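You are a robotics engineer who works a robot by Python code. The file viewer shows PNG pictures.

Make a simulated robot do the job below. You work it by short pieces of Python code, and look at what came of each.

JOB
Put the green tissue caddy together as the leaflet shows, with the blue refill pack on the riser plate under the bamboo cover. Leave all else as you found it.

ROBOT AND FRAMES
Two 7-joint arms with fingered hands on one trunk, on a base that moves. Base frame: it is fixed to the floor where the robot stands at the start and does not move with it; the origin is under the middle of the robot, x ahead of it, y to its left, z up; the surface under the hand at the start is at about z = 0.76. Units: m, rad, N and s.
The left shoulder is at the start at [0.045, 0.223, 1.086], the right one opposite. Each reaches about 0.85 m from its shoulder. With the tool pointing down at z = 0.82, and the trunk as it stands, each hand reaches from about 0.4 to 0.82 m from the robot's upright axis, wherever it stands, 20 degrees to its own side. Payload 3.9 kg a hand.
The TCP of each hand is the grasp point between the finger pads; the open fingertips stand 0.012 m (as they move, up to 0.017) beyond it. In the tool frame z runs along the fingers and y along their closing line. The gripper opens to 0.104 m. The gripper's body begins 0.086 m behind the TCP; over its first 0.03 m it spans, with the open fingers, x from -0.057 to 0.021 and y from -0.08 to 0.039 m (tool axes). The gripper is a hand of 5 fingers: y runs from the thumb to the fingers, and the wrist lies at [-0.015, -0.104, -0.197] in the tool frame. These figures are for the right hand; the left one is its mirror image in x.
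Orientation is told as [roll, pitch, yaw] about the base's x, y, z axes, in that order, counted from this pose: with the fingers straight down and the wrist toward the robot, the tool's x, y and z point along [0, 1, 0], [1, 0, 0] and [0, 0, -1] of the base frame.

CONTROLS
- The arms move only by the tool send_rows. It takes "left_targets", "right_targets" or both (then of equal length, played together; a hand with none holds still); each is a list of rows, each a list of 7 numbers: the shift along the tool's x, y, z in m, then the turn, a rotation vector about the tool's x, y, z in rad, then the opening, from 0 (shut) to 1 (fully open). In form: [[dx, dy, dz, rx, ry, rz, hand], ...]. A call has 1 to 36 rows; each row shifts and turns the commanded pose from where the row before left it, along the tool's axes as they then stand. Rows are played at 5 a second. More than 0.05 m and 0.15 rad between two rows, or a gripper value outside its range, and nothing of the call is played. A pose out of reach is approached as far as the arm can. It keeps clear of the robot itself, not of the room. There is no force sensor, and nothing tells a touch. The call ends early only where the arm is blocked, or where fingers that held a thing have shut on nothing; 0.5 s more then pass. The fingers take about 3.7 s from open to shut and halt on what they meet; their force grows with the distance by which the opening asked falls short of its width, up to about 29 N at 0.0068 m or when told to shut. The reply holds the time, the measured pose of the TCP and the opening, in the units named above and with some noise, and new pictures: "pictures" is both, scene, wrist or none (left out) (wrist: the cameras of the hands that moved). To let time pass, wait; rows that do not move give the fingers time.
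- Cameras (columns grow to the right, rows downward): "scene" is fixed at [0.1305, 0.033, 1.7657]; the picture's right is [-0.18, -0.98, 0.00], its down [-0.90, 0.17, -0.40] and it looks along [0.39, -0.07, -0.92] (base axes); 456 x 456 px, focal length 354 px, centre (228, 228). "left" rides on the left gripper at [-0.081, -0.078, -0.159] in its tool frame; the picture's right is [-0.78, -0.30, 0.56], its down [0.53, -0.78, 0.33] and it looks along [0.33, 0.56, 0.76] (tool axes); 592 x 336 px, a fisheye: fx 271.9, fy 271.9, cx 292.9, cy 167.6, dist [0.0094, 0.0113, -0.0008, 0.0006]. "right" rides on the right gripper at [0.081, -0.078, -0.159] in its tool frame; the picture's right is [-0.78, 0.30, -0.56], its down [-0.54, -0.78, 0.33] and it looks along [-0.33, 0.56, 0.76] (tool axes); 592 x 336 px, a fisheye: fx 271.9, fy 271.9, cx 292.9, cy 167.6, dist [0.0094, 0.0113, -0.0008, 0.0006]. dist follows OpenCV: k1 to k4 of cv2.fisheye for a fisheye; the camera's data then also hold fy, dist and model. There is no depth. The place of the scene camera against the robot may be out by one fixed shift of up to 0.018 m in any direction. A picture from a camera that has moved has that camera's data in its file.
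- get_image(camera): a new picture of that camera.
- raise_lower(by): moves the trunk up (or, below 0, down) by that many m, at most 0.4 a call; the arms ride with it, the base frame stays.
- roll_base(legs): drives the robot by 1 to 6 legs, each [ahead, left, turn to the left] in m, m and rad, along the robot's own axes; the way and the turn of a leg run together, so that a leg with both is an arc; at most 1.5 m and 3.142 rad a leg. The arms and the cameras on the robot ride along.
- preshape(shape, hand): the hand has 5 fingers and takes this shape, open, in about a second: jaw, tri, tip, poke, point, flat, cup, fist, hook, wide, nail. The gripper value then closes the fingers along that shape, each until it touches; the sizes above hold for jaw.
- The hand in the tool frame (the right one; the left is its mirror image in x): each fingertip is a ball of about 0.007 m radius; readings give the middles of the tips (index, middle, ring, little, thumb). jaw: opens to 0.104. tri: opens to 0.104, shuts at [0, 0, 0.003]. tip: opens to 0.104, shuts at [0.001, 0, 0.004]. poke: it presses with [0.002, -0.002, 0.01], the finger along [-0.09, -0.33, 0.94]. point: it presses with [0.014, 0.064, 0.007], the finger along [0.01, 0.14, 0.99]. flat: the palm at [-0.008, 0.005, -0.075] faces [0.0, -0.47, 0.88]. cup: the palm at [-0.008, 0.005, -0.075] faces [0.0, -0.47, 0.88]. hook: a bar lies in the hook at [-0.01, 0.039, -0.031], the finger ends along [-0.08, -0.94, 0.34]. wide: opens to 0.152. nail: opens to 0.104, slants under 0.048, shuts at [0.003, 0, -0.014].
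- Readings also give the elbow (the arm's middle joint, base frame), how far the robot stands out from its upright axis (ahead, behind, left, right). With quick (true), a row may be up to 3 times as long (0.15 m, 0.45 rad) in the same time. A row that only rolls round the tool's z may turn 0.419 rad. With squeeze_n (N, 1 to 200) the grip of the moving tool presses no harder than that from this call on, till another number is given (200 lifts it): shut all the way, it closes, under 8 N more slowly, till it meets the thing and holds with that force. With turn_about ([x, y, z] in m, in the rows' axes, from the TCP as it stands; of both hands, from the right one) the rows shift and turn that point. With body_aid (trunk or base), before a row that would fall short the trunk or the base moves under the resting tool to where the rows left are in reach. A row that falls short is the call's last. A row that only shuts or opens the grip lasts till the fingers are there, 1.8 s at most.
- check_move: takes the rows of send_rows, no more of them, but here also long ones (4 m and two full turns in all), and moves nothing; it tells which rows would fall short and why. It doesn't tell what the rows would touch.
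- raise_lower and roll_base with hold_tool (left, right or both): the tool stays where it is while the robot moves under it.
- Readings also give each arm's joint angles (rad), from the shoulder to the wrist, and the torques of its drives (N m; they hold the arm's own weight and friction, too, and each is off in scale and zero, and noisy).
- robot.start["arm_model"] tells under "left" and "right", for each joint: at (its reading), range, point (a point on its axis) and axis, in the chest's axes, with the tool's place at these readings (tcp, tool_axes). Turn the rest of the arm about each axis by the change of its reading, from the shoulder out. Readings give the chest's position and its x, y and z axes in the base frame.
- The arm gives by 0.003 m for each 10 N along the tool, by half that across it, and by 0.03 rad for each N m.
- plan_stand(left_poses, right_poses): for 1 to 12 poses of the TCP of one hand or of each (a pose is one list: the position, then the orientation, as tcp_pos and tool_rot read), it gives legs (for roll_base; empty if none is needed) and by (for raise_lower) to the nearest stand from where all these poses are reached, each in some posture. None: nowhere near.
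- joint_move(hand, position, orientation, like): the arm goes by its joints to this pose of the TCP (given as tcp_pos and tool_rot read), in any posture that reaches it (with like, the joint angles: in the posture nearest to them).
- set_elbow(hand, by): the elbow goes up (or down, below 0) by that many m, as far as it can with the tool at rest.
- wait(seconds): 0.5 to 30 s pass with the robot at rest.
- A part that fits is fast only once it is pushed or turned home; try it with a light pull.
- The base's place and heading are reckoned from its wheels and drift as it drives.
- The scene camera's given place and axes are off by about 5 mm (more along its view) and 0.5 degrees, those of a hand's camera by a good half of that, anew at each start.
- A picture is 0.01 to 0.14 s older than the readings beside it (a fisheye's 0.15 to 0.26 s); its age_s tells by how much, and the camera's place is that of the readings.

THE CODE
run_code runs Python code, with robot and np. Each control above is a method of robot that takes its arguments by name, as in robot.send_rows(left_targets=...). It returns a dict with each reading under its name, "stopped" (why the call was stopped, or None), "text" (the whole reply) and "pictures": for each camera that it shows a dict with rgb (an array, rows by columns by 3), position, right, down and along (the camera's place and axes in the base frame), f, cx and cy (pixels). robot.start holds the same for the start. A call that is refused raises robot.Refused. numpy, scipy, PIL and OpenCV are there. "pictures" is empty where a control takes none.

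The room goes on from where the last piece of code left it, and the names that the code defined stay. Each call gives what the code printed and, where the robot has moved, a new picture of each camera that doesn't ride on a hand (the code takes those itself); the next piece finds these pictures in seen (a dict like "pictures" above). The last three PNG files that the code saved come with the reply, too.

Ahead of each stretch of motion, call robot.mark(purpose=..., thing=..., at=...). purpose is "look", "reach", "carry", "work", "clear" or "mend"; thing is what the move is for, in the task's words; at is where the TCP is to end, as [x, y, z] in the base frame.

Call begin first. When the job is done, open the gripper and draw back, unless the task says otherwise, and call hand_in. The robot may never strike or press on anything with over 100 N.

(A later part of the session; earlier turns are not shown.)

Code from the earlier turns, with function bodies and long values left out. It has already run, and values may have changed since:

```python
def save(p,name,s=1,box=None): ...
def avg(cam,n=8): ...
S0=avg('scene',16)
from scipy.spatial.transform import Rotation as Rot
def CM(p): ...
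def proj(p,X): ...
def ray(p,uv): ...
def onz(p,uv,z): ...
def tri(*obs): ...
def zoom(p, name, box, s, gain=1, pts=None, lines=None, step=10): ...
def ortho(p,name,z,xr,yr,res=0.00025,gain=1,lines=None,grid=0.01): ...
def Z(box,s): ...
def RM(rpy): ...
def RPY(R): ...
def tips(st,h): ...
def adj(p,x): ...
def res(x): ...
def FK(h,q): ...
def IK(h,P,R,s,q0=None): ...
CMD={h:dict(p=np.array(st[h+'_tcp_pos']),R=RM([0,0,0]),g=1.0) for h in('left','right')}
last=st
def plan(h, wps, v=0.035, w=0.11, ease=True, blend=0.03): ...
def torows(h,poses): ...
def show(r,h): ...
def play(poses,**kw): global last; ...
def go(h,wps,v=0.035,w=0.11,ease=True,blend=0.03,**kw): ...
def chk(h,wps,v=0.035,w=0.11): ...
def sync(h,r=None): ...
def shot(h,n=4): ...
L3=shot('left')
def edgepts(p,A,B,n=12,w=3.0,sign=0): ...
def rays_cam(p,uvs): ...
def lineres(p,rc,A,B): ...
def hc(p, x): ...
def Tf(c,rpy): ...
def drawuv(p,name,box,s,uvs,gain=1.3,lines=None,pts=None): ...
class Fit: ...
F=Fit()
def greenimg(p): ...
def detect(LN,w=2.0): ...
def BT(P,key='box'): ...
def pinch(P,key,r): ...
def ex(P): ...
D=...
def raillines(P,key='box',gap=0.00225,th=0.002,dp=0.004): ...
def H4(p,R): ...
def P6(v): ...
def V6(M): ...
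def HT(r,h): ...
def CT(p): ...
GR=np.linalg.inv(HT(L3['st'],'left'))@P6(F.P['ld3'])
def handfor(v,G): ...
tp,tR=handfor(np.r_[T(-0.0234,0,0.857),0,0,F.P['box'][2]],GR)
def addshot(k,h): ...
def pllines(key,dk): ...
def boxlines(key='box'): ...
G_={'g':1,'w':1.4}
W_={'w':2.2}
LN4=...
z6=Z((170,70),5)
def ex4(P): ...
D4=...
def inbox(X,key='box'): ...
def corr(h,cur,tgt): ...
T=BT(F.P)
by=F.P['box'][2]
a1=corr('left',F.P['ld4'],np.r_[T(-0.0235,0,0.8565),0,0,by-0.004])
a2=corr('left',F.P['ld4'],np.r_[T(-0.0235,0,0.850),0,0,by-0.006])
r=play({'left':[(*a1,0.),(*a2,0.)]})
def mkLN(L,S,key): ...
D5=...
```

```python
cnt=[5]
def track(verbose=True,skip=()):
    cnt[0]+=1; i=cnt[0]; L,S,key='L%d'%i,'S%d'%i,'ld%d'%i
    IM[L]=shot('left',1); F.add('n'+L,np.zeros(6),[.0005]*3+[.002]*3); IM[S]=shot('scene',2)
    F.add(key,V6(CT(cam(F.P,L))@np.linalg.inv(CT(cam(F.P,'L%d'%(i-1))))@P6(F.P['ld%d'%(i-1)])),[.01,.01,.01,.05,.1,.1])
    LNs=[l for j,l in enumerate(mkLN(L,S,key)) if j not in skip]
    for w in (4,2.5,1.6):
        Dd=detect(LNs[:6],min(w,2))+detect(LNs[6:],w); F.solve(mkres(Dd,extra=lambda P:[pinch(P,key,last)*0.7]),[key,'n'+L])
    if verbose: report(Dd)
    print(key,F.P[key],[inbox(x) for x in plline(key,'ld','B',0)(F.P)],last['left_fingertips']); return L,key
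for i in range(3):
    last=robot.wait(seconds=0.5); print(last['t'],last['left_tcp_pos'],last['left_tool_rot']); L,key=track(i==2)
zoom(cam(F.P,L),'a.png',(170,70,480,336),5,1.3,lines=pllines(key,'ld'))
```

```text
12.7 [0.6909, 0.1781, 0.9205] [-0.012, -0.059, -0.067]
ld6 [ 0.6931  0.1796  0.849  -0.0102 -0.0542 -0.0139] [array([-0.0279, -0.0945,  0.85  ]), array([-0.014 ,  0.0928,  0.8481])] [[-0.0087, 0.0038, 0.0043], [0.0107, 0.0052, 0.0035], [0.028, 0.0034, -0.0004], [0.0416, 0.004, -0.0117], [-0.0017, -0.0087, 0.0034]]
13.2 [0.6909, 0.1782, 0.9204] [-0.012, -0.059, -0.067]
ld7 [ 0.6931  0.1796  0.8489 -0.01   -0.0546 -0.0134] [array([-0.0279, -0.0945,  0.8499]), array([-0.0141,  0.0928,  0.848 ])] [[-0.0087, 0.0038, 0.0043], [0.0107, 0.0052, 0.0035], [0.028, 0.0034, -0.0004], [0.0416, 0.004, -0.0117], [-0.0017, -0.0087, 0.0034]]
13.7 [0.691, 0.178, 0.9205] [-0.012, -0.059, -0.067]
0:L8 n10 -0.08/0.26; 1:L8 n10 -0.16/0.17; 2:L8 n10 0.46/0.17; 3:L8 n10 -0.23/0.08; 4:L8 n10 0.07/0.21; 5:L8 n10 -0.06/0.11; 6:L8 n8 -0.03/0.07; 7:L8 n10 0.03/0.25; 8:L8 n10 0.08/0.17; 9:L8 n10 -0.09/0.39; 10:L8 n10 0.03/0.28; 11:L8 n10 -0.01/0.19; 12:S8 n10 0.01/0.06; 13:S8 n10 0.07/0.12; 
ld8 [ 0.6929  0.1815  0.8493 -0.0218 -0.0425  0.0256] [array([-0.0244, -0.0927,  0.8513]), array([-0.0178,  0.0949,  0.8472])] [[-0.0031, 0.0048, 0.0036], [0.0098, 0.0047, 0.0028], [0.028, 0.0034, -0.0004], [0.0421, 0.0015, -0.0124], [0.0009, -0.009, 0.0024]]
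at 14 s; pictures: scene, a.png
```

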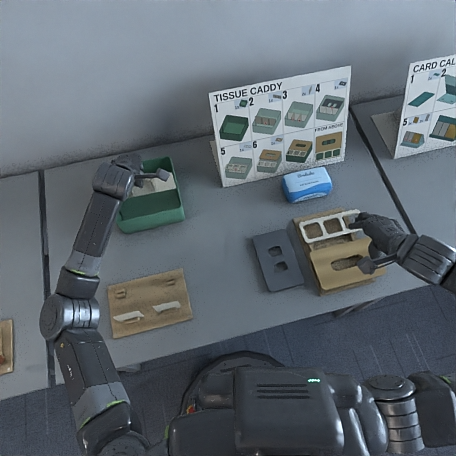

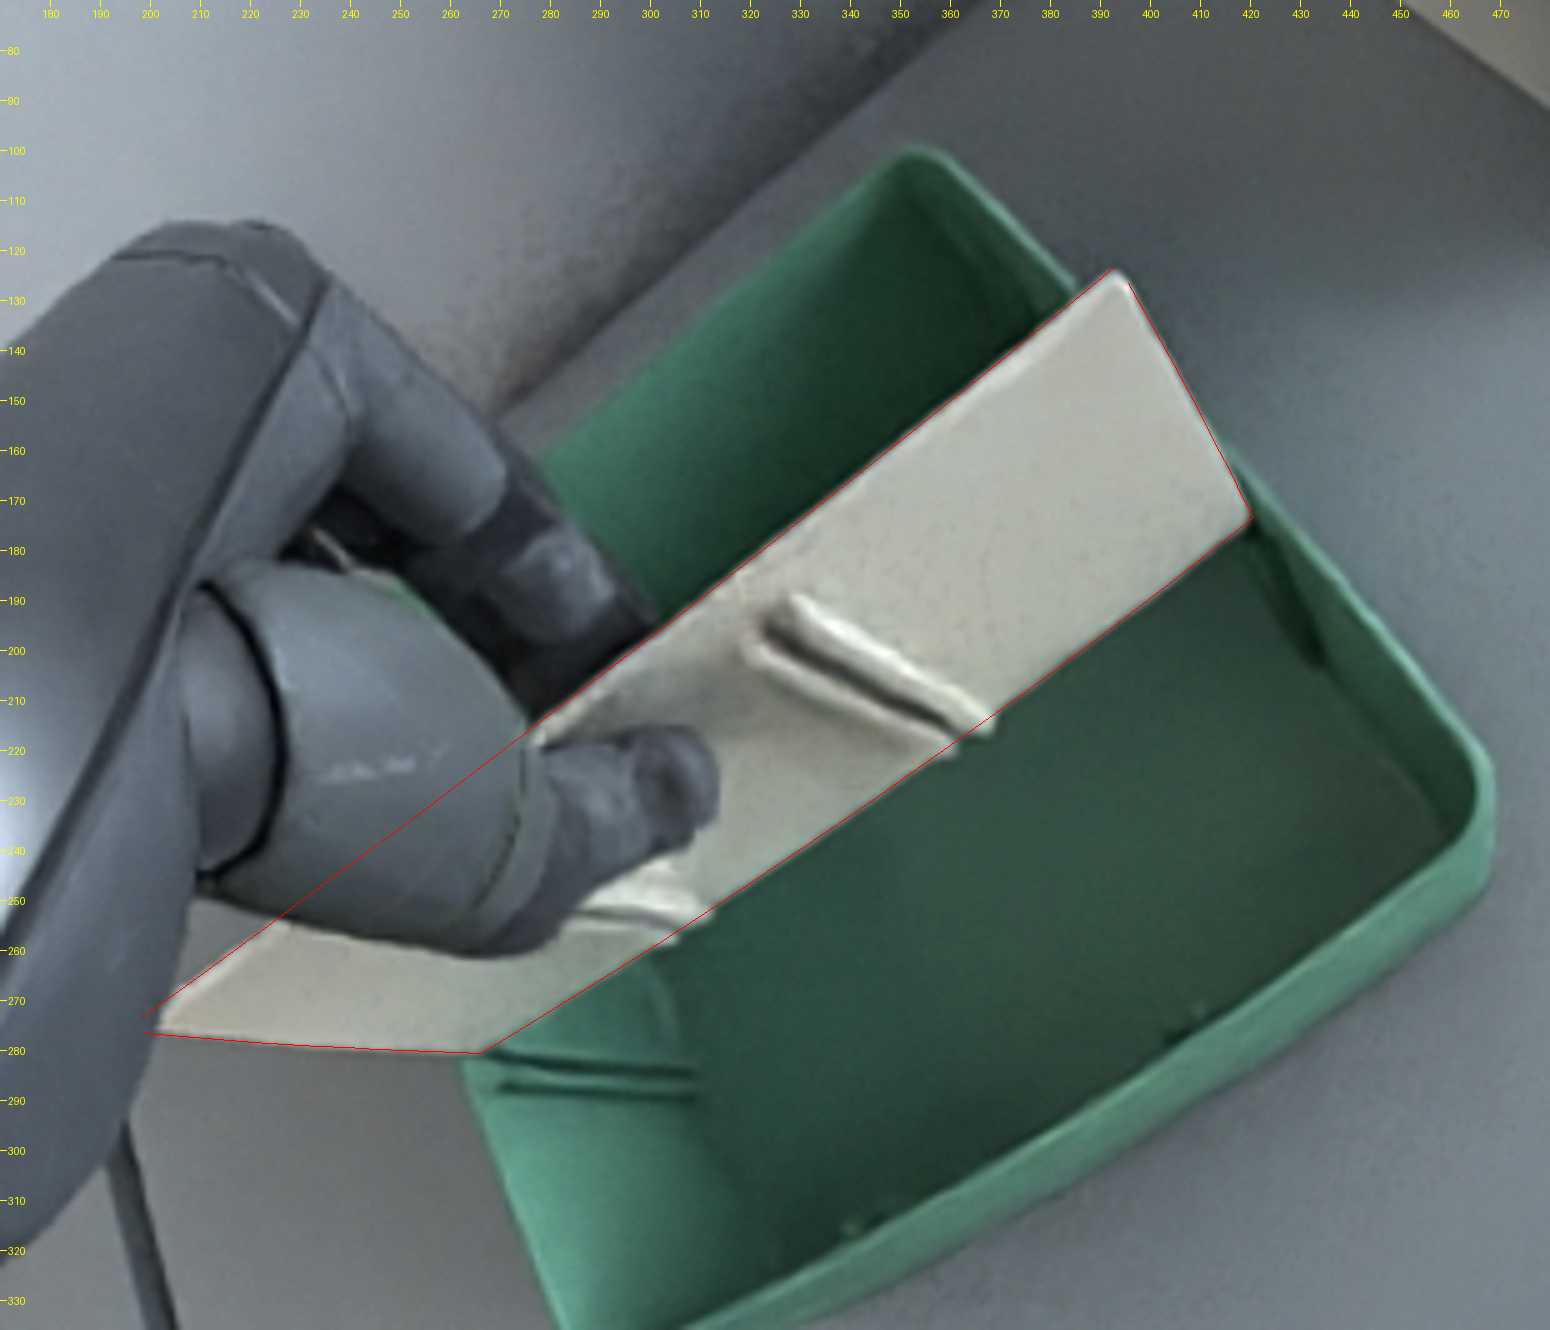

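```python
L,key=track()
cur=F.P[key]
a1=corr('left',cur,np.r_[T(-0.0235,0,0.850),0,0,by]); a2=corr('left',cur,np.r_[T(-0.0235,0,0.846),0,0,by]); a3=corr('left',cur,np.r_[T(-0.0235,0,0.838),0,0,by])
robot.mark(purpose='work',thing='long divider',at=list(a3[0]))
r=play({'left':[(*a1,0.),(*a2,0.),(*a3,0.)]})
L,key=track()
zoom(cam(F.P,L),'a.png',(385,140,455,210),13,1.5,lines=raillines(F.P))
zoom(cam(F.P,L),'b.png',(240,255,325,310),15,1.5)
zoom(cam(F.P,L),'c.png',(170,70,480,336),5,1.3,lines=pllines(key,'ld'))
```

```text
0:L9 n10 0.04/0.24; 1:L9 n10 -0.16/0.11; 2:L9 n10 0.41/0.15; 3:L9 n10 -0.21/0.10; 4:L9 n10 -0.00/0.26; 5:L9 n10 -0.01/0.11; 6:L9 n8 -0.03/0.09; 7:L9 n10 0.02/0.23; 8:L9 n10 0.07/0.18; 9:L9 n10 -0.07/0.38; 10:L9 n10 0.04/0.28; 11:L9 n10 -0.02/0.20; 12:S9 n10 0.04/0.06; 13:S9 n10 0.10/0.14; 
ld9 [ 0.6928  0.1815  0.8492 -0.0222 -0.0417  0.0254] [array([-0.0245, -0.0927,  0.8513]), array([-0.0178,  0.0949,  0.8471])] [[-0.0031, 0.0048, 0.0036], [0.0098, 0.0047, 0.0028], [0.028, 0.0034, -0.0004], [0.0421, 0.0015, -0.0124], [0.0009, -0.009, 0.0024]]
left t 14.7 stop None pos [0.6914, 0.1762, 0.9084] rot [0.006, -0.014, -0.036] w 0.0 | err mm [-1.4  1.4  1.4] tq [13.07, 0.32, 7.07, 2.44, -0.25, 0.8, 0.0]
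0:L10 n9 0.11/0.22; 1:L10 n10 -0.40/0.17; 2:L10 n10 0.36/0.15; 3:L10 n10 -0.36/0.09; 4:L10 n0 0.00/0.00; 5:L10 n10 0.81/0.11; 6:L10 n8 -0.10/0.16; 7:L10 n10 0.38/0.16; 8:L10 n9 0.26/0.36; 9:L10 n10 -0.18/0.35; 10:L10 n10 0.06/0.11; 11:L10 n10 0.13/0.74; 12:S10 n10 -0.24/0.32; 13:S10 n10 -0.04/0.33; 
ld10 [ 0.6926  0.1803  0.8378  0.0037 -0.0052  0.0675] [array([-0.0207, -0.094 ,  0.8375]), array([-0.0222,  0.0938,  0.8382])] [[-0.0038, 0.0051, 0.0036], [0.0106, 0.006, 0.0028], [0.028, 0.0034, -0.0004], [0.0421, 0.0015, -0.0124], [0.0009, -0.009, 0.0024]]
at 15 s; pictures: scene, a.png, b.png, c.png
```

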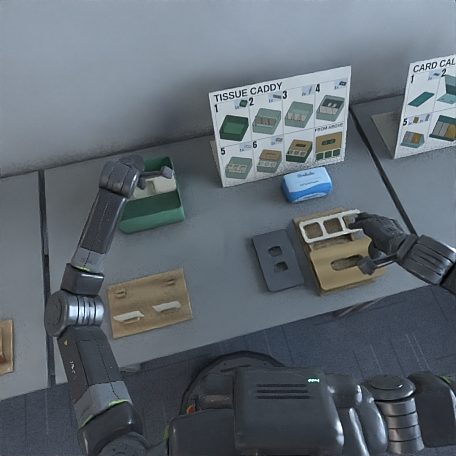

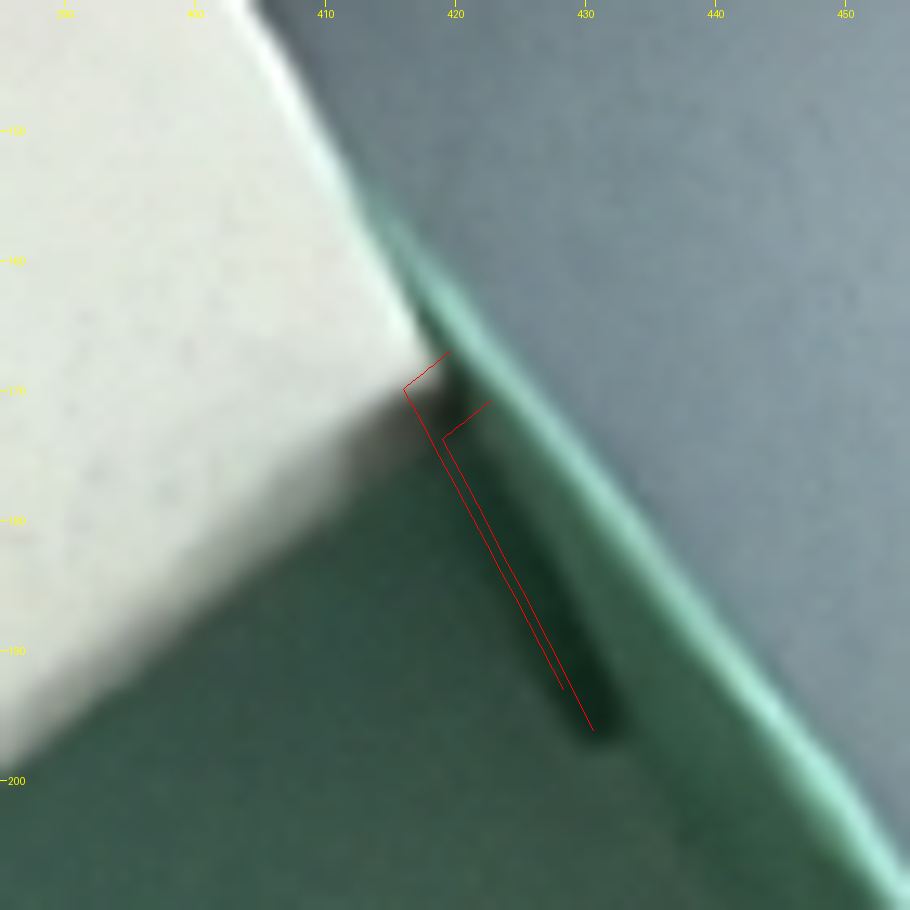

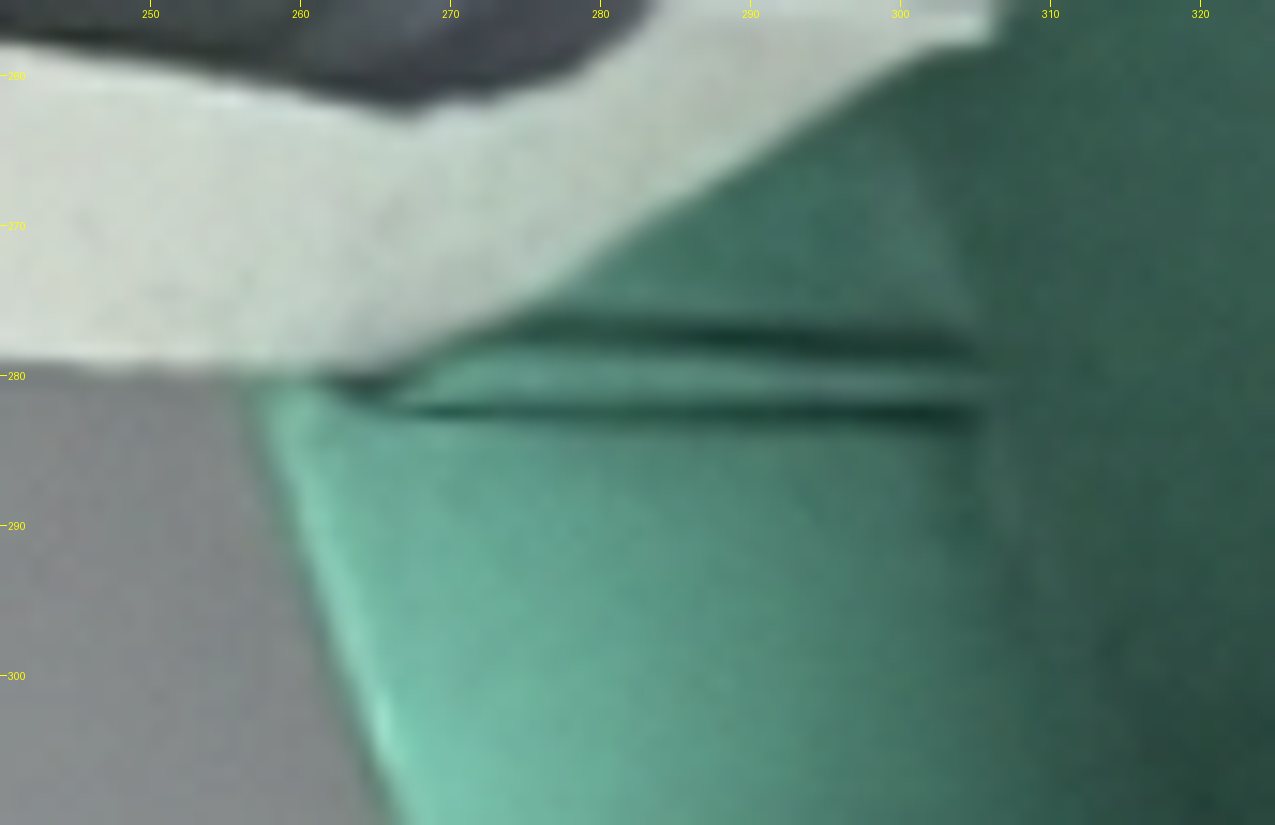

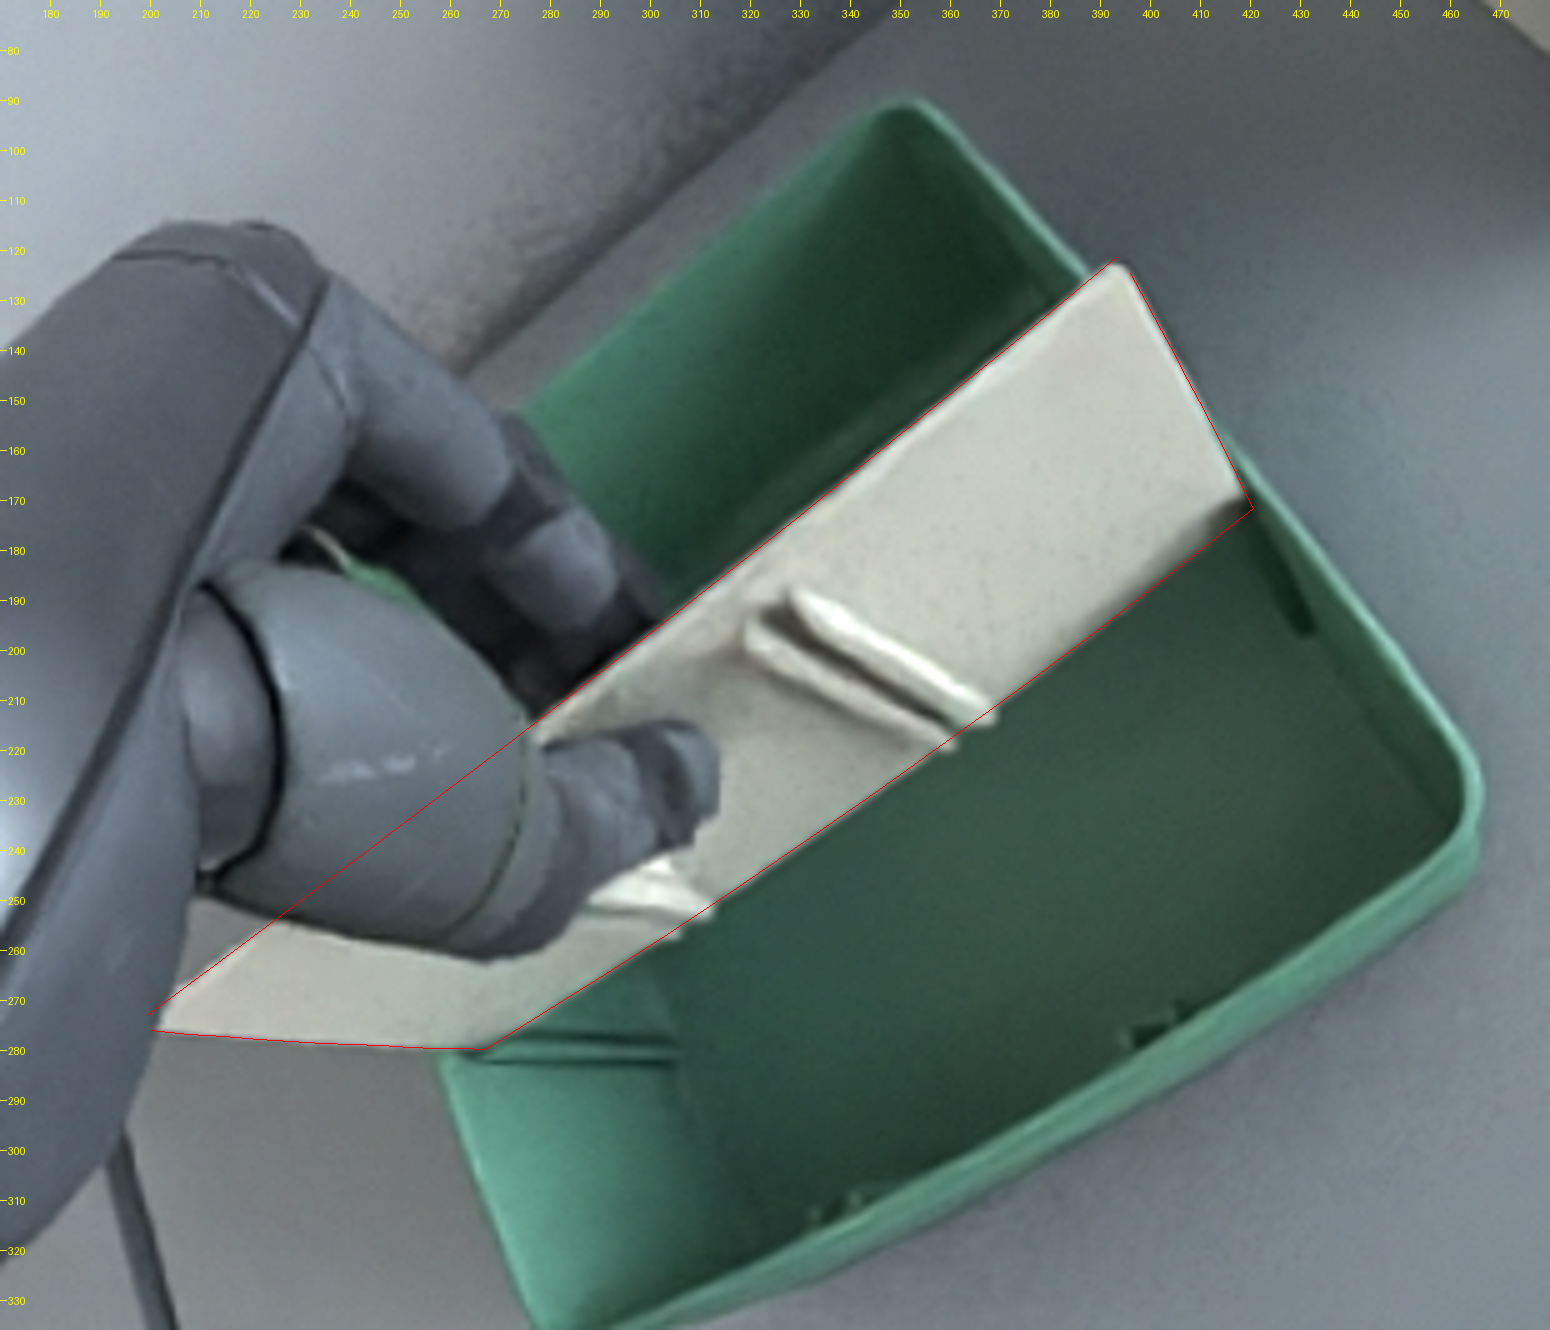

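```python
def boxLN(L,S,key):
    o=[]
    if L: o+=[(L,boxline('B','t',0,key),.12,.6,1,G_),(L,boxline('R','t',0,key),.1,.33,1,G_),(L,boxline('R','t',1,key),.1,.3,1),(L,boxline('R','t',1,key),.78,.9,1),(L,boxline('F','t',1,key),.1,.8,1),(L,boxline('L','t',0,key),.1,.32,1,G_)]
    if S: o+=[(S,boxline('F','t',1,key),.12,.8,1),(S,boxline('B','t',0,key),.12,.4,1,G_),(S,boxline('R','t',1,key),.1,.3,.5)]
    return o
F.add('box10',F.P['box'],0.02)
for w in (4,2):
    Db=detect(boxLN(L,'S10','box10'),w)+detect(mkLN(L,'S10',key)[6:],1.6); F.solve(mkres(Db,extra=lambda P:[pinch(P,key,last)*0.7]),['box10',key,'n'+L])
report(Db); print(F.P['box'],F.P['box10'],F.P['n'+L],F.P[key],[inbox(x,'box10') for x in plline(key,'ld','B',0)(F.P)])
d=dict(S0); d['rgb']=128+3*(IM['S10']['rgb']-IM['S9']['rgb']); zoom(d,'a.png',(90,140,200,240),9)
zoom(cam(F.P,L),'c.png',(170,70,480,336),5,1.3,lines=pllines(key,'ld')+boxlines('box10')+raillines(F.P,'box10'))
```

```text
0:L10 n9 -0.48/0.22; 1:L10 n10 -0.52/0.14; 2:L10 n10 0.31/0.17; 3:L10 n10 -0.13/0.12; 4:L10 n10 0.38/0.22; 5:L10 n10 0.55/0.13; 6:S10 n10 -0.37/0.18; 7:S10 n10 -0.23/0.13; 8:S10 n10 -0.25/0.05; 9:L10 n8 -0.10/0.14; 10:L10 n10 0.38/0.17; 11:L10 n9 0.27/0.38; 12:L10 n10 -0.17/0.35; 13:L10 n10 0.05/0.12; 14:L10 n10 0.13/0.74; 15:S10 n10 -0.28/0.30; 16:S10 n10 -0.08/0.33; 
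[0.714  0.1817 0.0598] [0.7153 0.1816 0.0636] [-0.0004  0.0002 -0.0013 -0.0013 -0.002   0.0008] [ 0.6925  0.1801  0.8382  0.0028 -0.0064  0.069 ] [array([-0.0223, -0.094 ,  0.8379]), array([-0.0233,  0.0938,  0.8385])]
at 15 s; pictures: a.png, c.png
```

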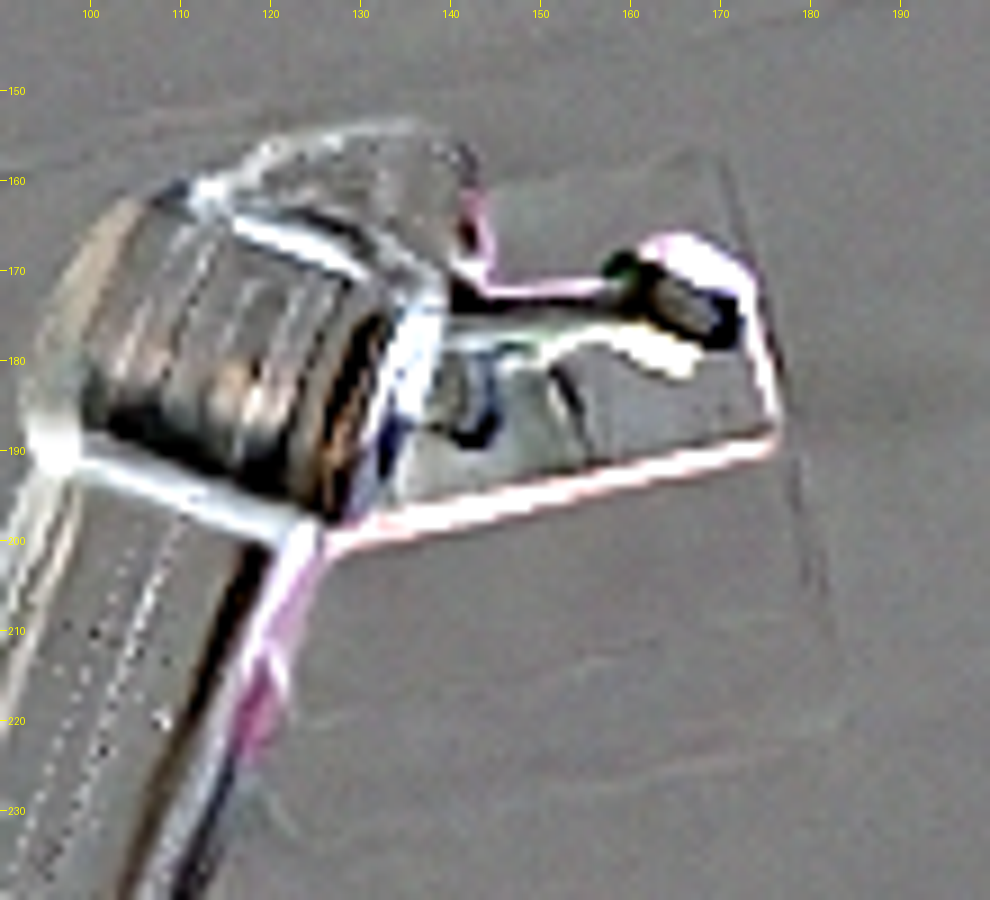

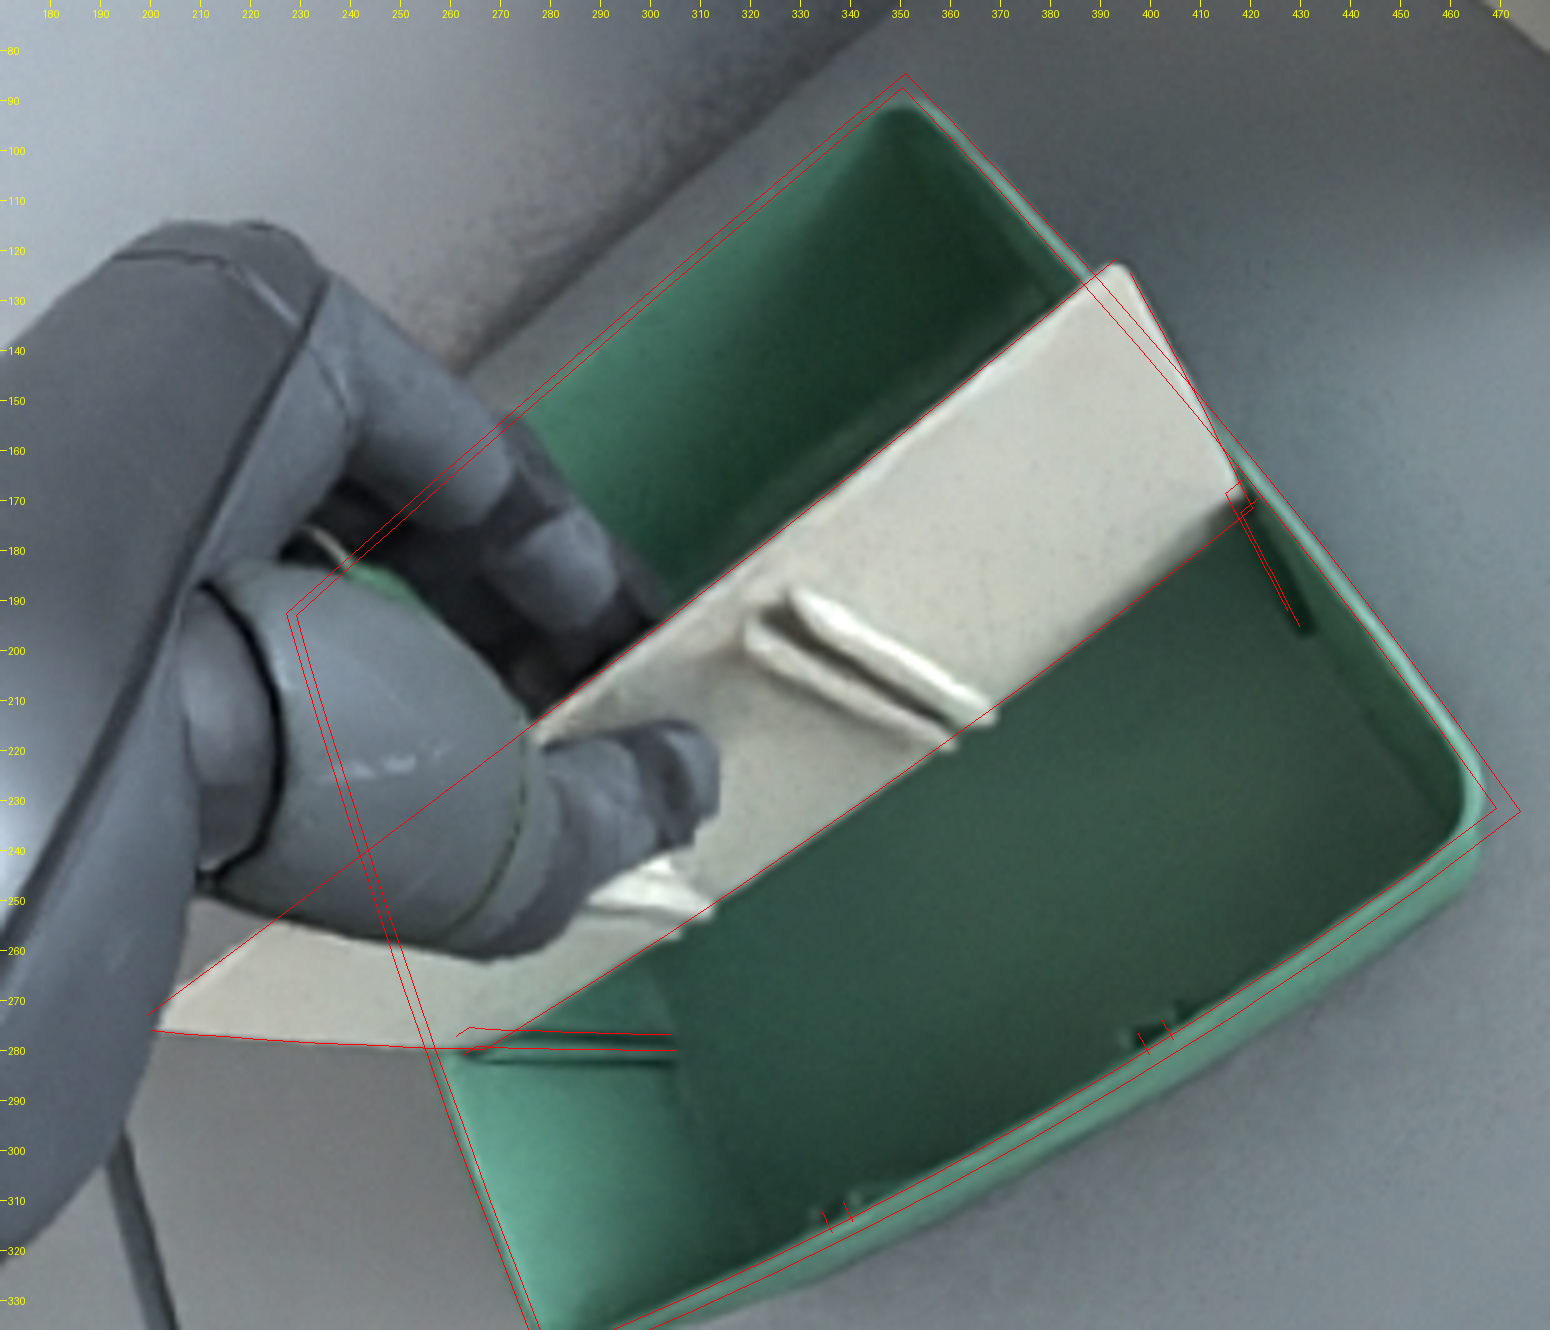

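```python
p0=CMD['left']['p'].copy(); tp=p0+[-0.0005,0,-0.072]
robot.mark(purpose='work',thing='long divider',at=list(tp))
ps=plan('left',[(tp,None,None)],v=0.011); r=play({'left':ps+[ps[-1]]}); print(r['left_fingertips'])
addshot('L11','left'); addshot('S11','scene')
F.add('ld11',V6(CT(cam(F.P,'L11'))@np.linalg.inv(CT(cam(F.P,'L10')))@P6(F.P['ld10'])),[.01,.01,.01,.05,.1,.1]); print(F.P['ld11'])
zoom(cam(F.P,'L11'),'c.png',(170,20,520,336),4.4,1.3,lines=pllines('ld11','ld')+boxlines())
zoom(cam(F.P,'L11'),'a.png',(370,105,450,195),11,1.4)
zoom(cam(F.P,'L11'),'b.png',(190,245,295,305),12,1.4)
```

```text
left t 16.7 stop None pos [0.6916, 0.1746, 0.8371] rot [0.006, -0.014, -0.036] w 0.0 | err mm [-0.7 -0.2  2.1] tq [12.85, 0.14, 6.9, 2.92, -0.17, 0.84, 0.07]
[[-0.0038, 0.0051, 0.0036], [0.0098, 0.0043, 0.0027], [0.028, 0.0034, -0.0004], [0.0421, 0.0015, -0.0124], [0.0004, -0.0083, 0.003]]
[ 0.693   0.1798  0.7649  0.0018 -0.0053  0.0666]
at 17 s; pictures: scene, c.png, a.png, b.png
```

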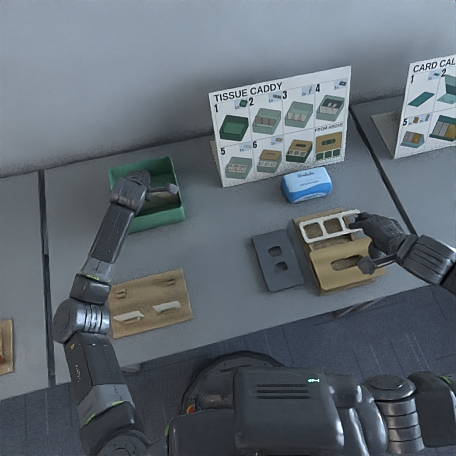

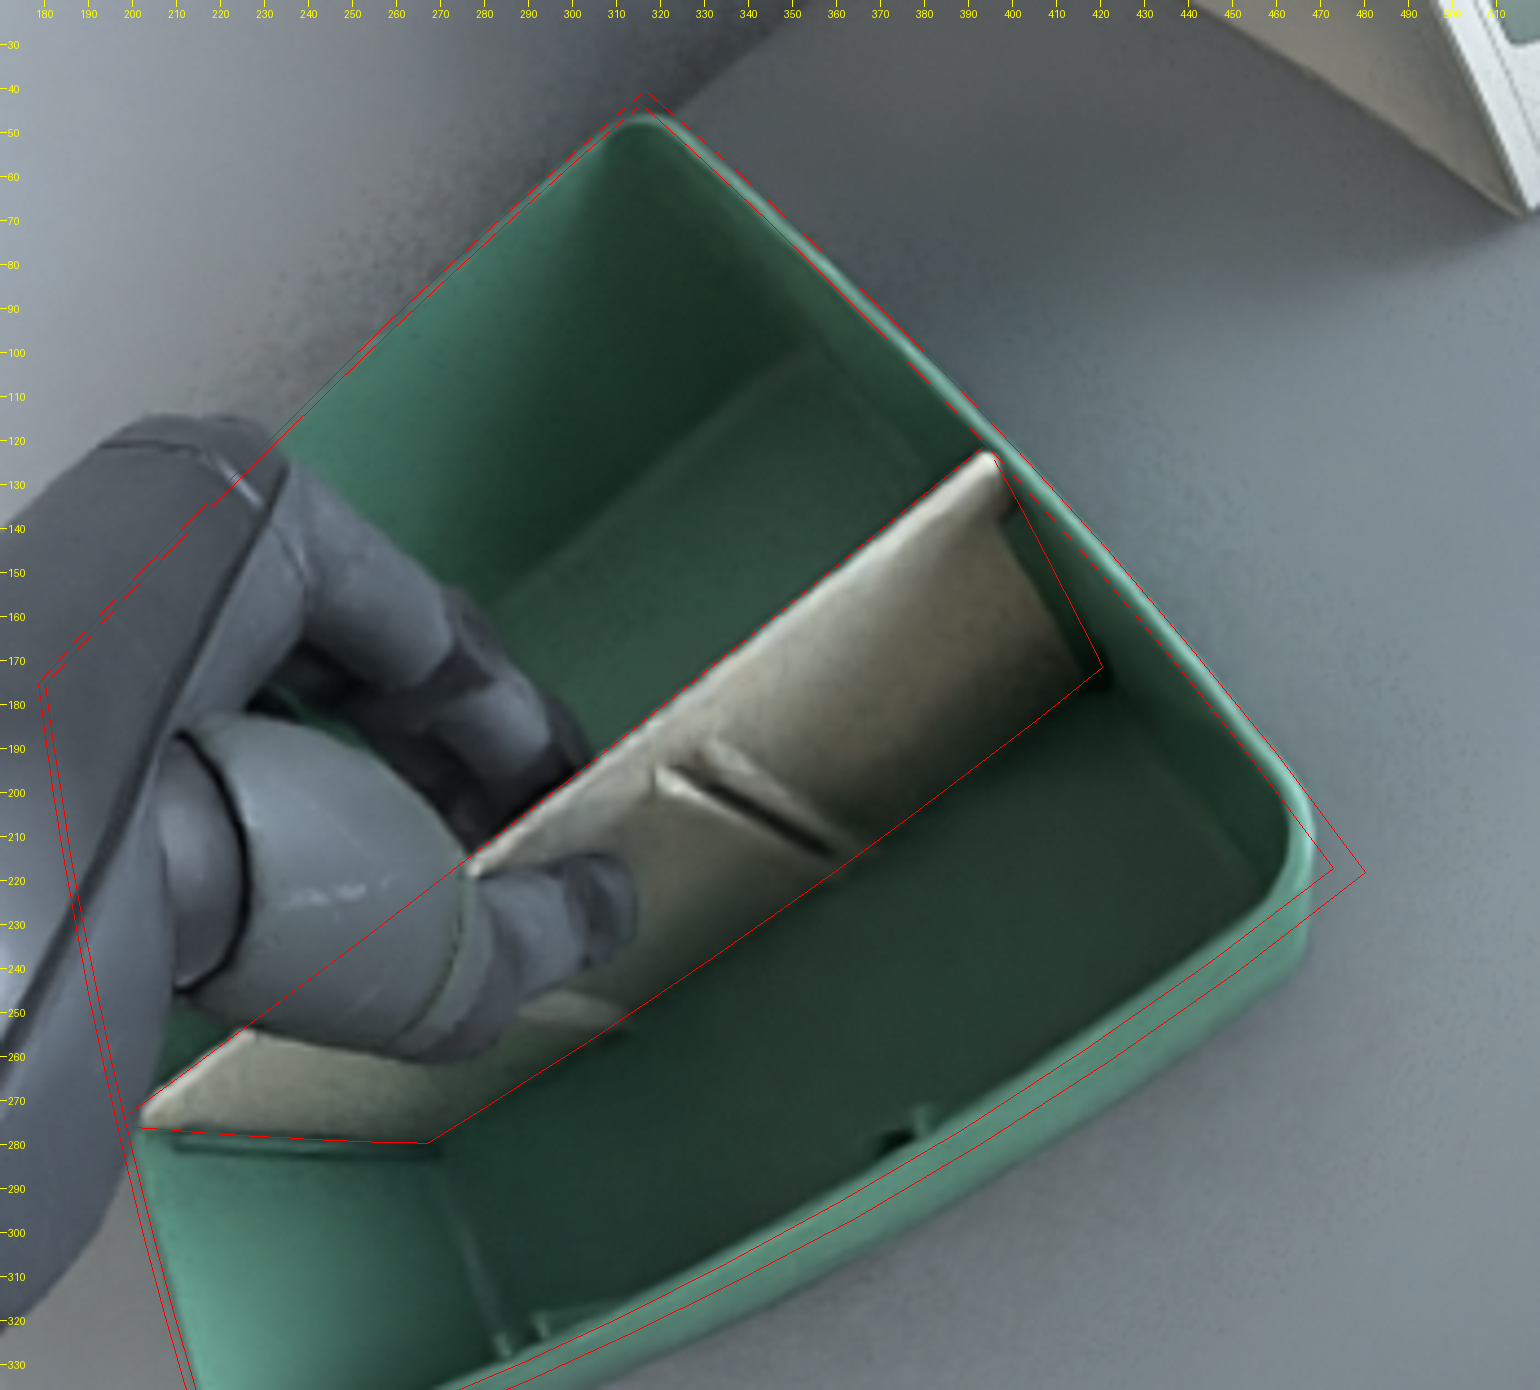

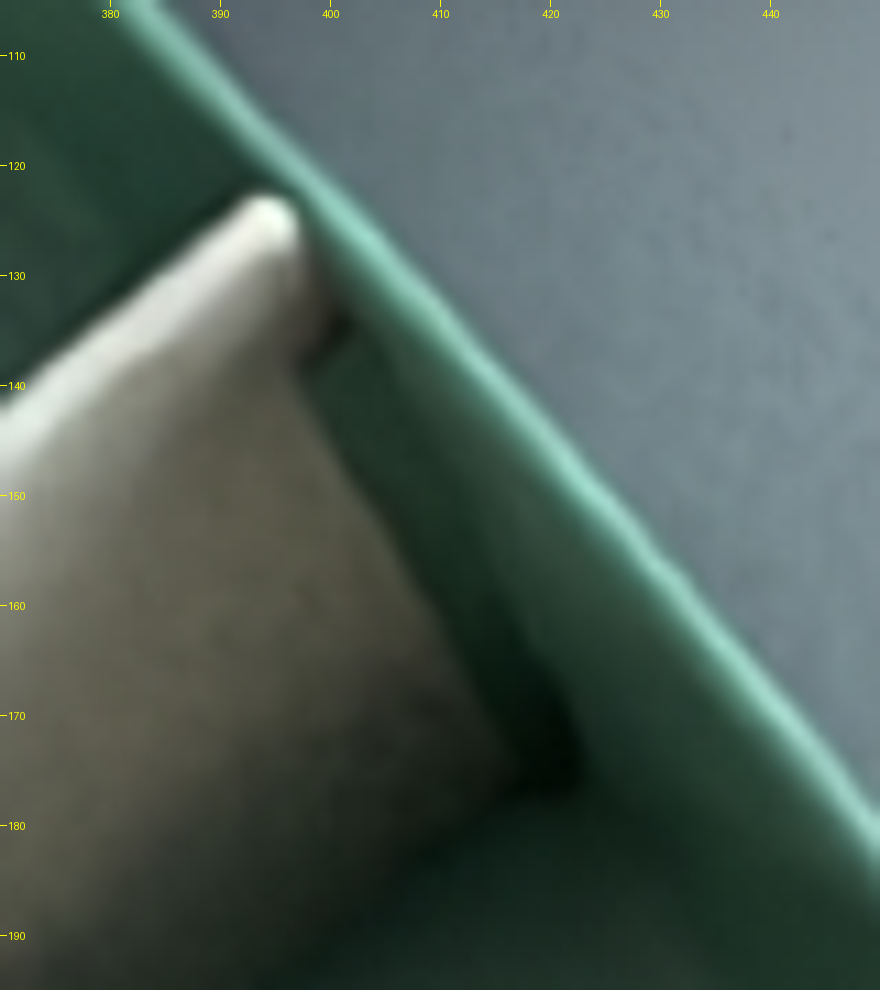

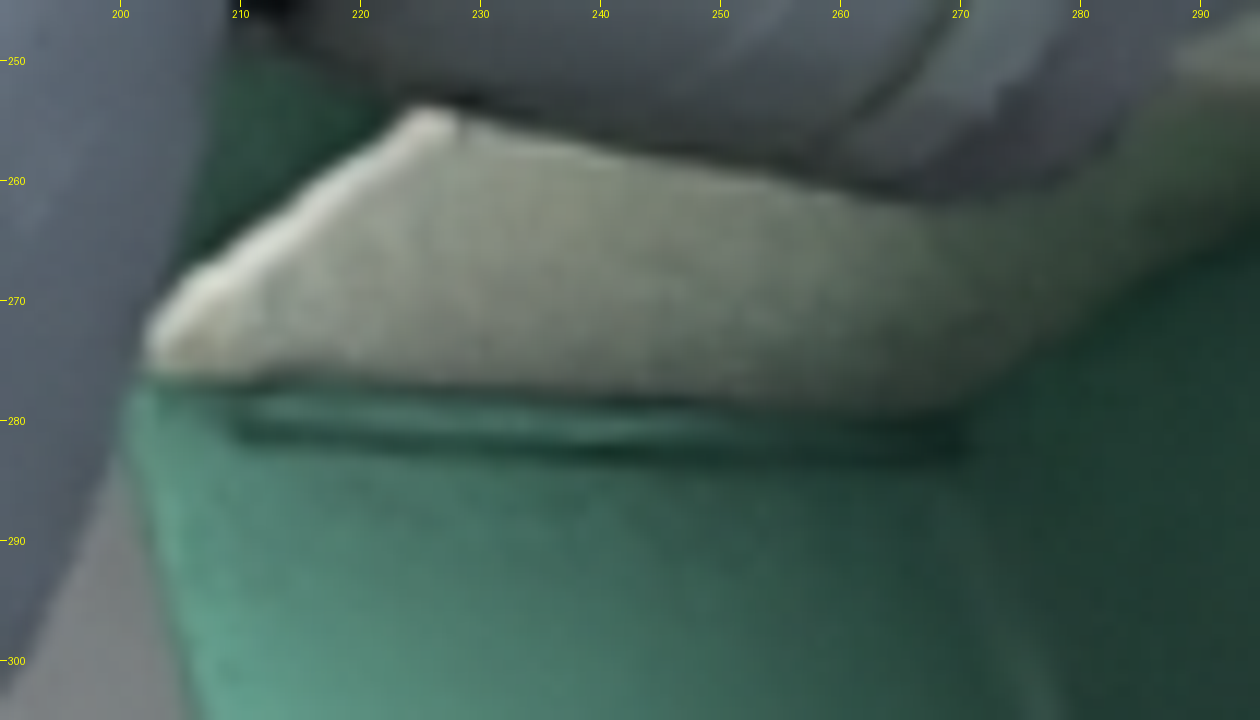

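```python
tp=CMD['left']['p']+[0,0,-0.005]
robot.mark(purpose='work',thing='long divider',at=list(tp))
ps=plan('left',[(tp,None,None)],v=0.003); r=play({'left':ps+[ps[-1]]}); print(r['left_fingertips'])
addshot('L12','left'); addshot('S12','scene')
zoom(cam(F.P,'L12'),'a.png',(370,105,450,195),11,1.4)
zoom(cam(F.P,'L12'),'b.png',(190,245,295,305),12,1.4)
d=dict(S0); d['rgb']=128+3*(IM['S12']['rgb']-S0['rgb']); zoom(d,'c.png',(90,140,200,240),9)
```

```text
left t 17.3 stop None pos [0.6932, 0.1749, 0.8349] rot [0.005, -0.018, -0.034] w 0.0 | err mm [0.9 0.1 4.9] tq [10.1, 0.41, 4.92, 1.87, -0.07, 0.37, 0.01]
[[-0.0038, 0.0051, 0.0036], [0.0098, 0.0043, 0.0027], [0.028, 0.0034, -0.0004], [0.0421, 0.0015, -0.0124], [0.0004, -0.0083, 0.003]]
at 17 s; pictures: scene, a.png, b.png, c.png
```

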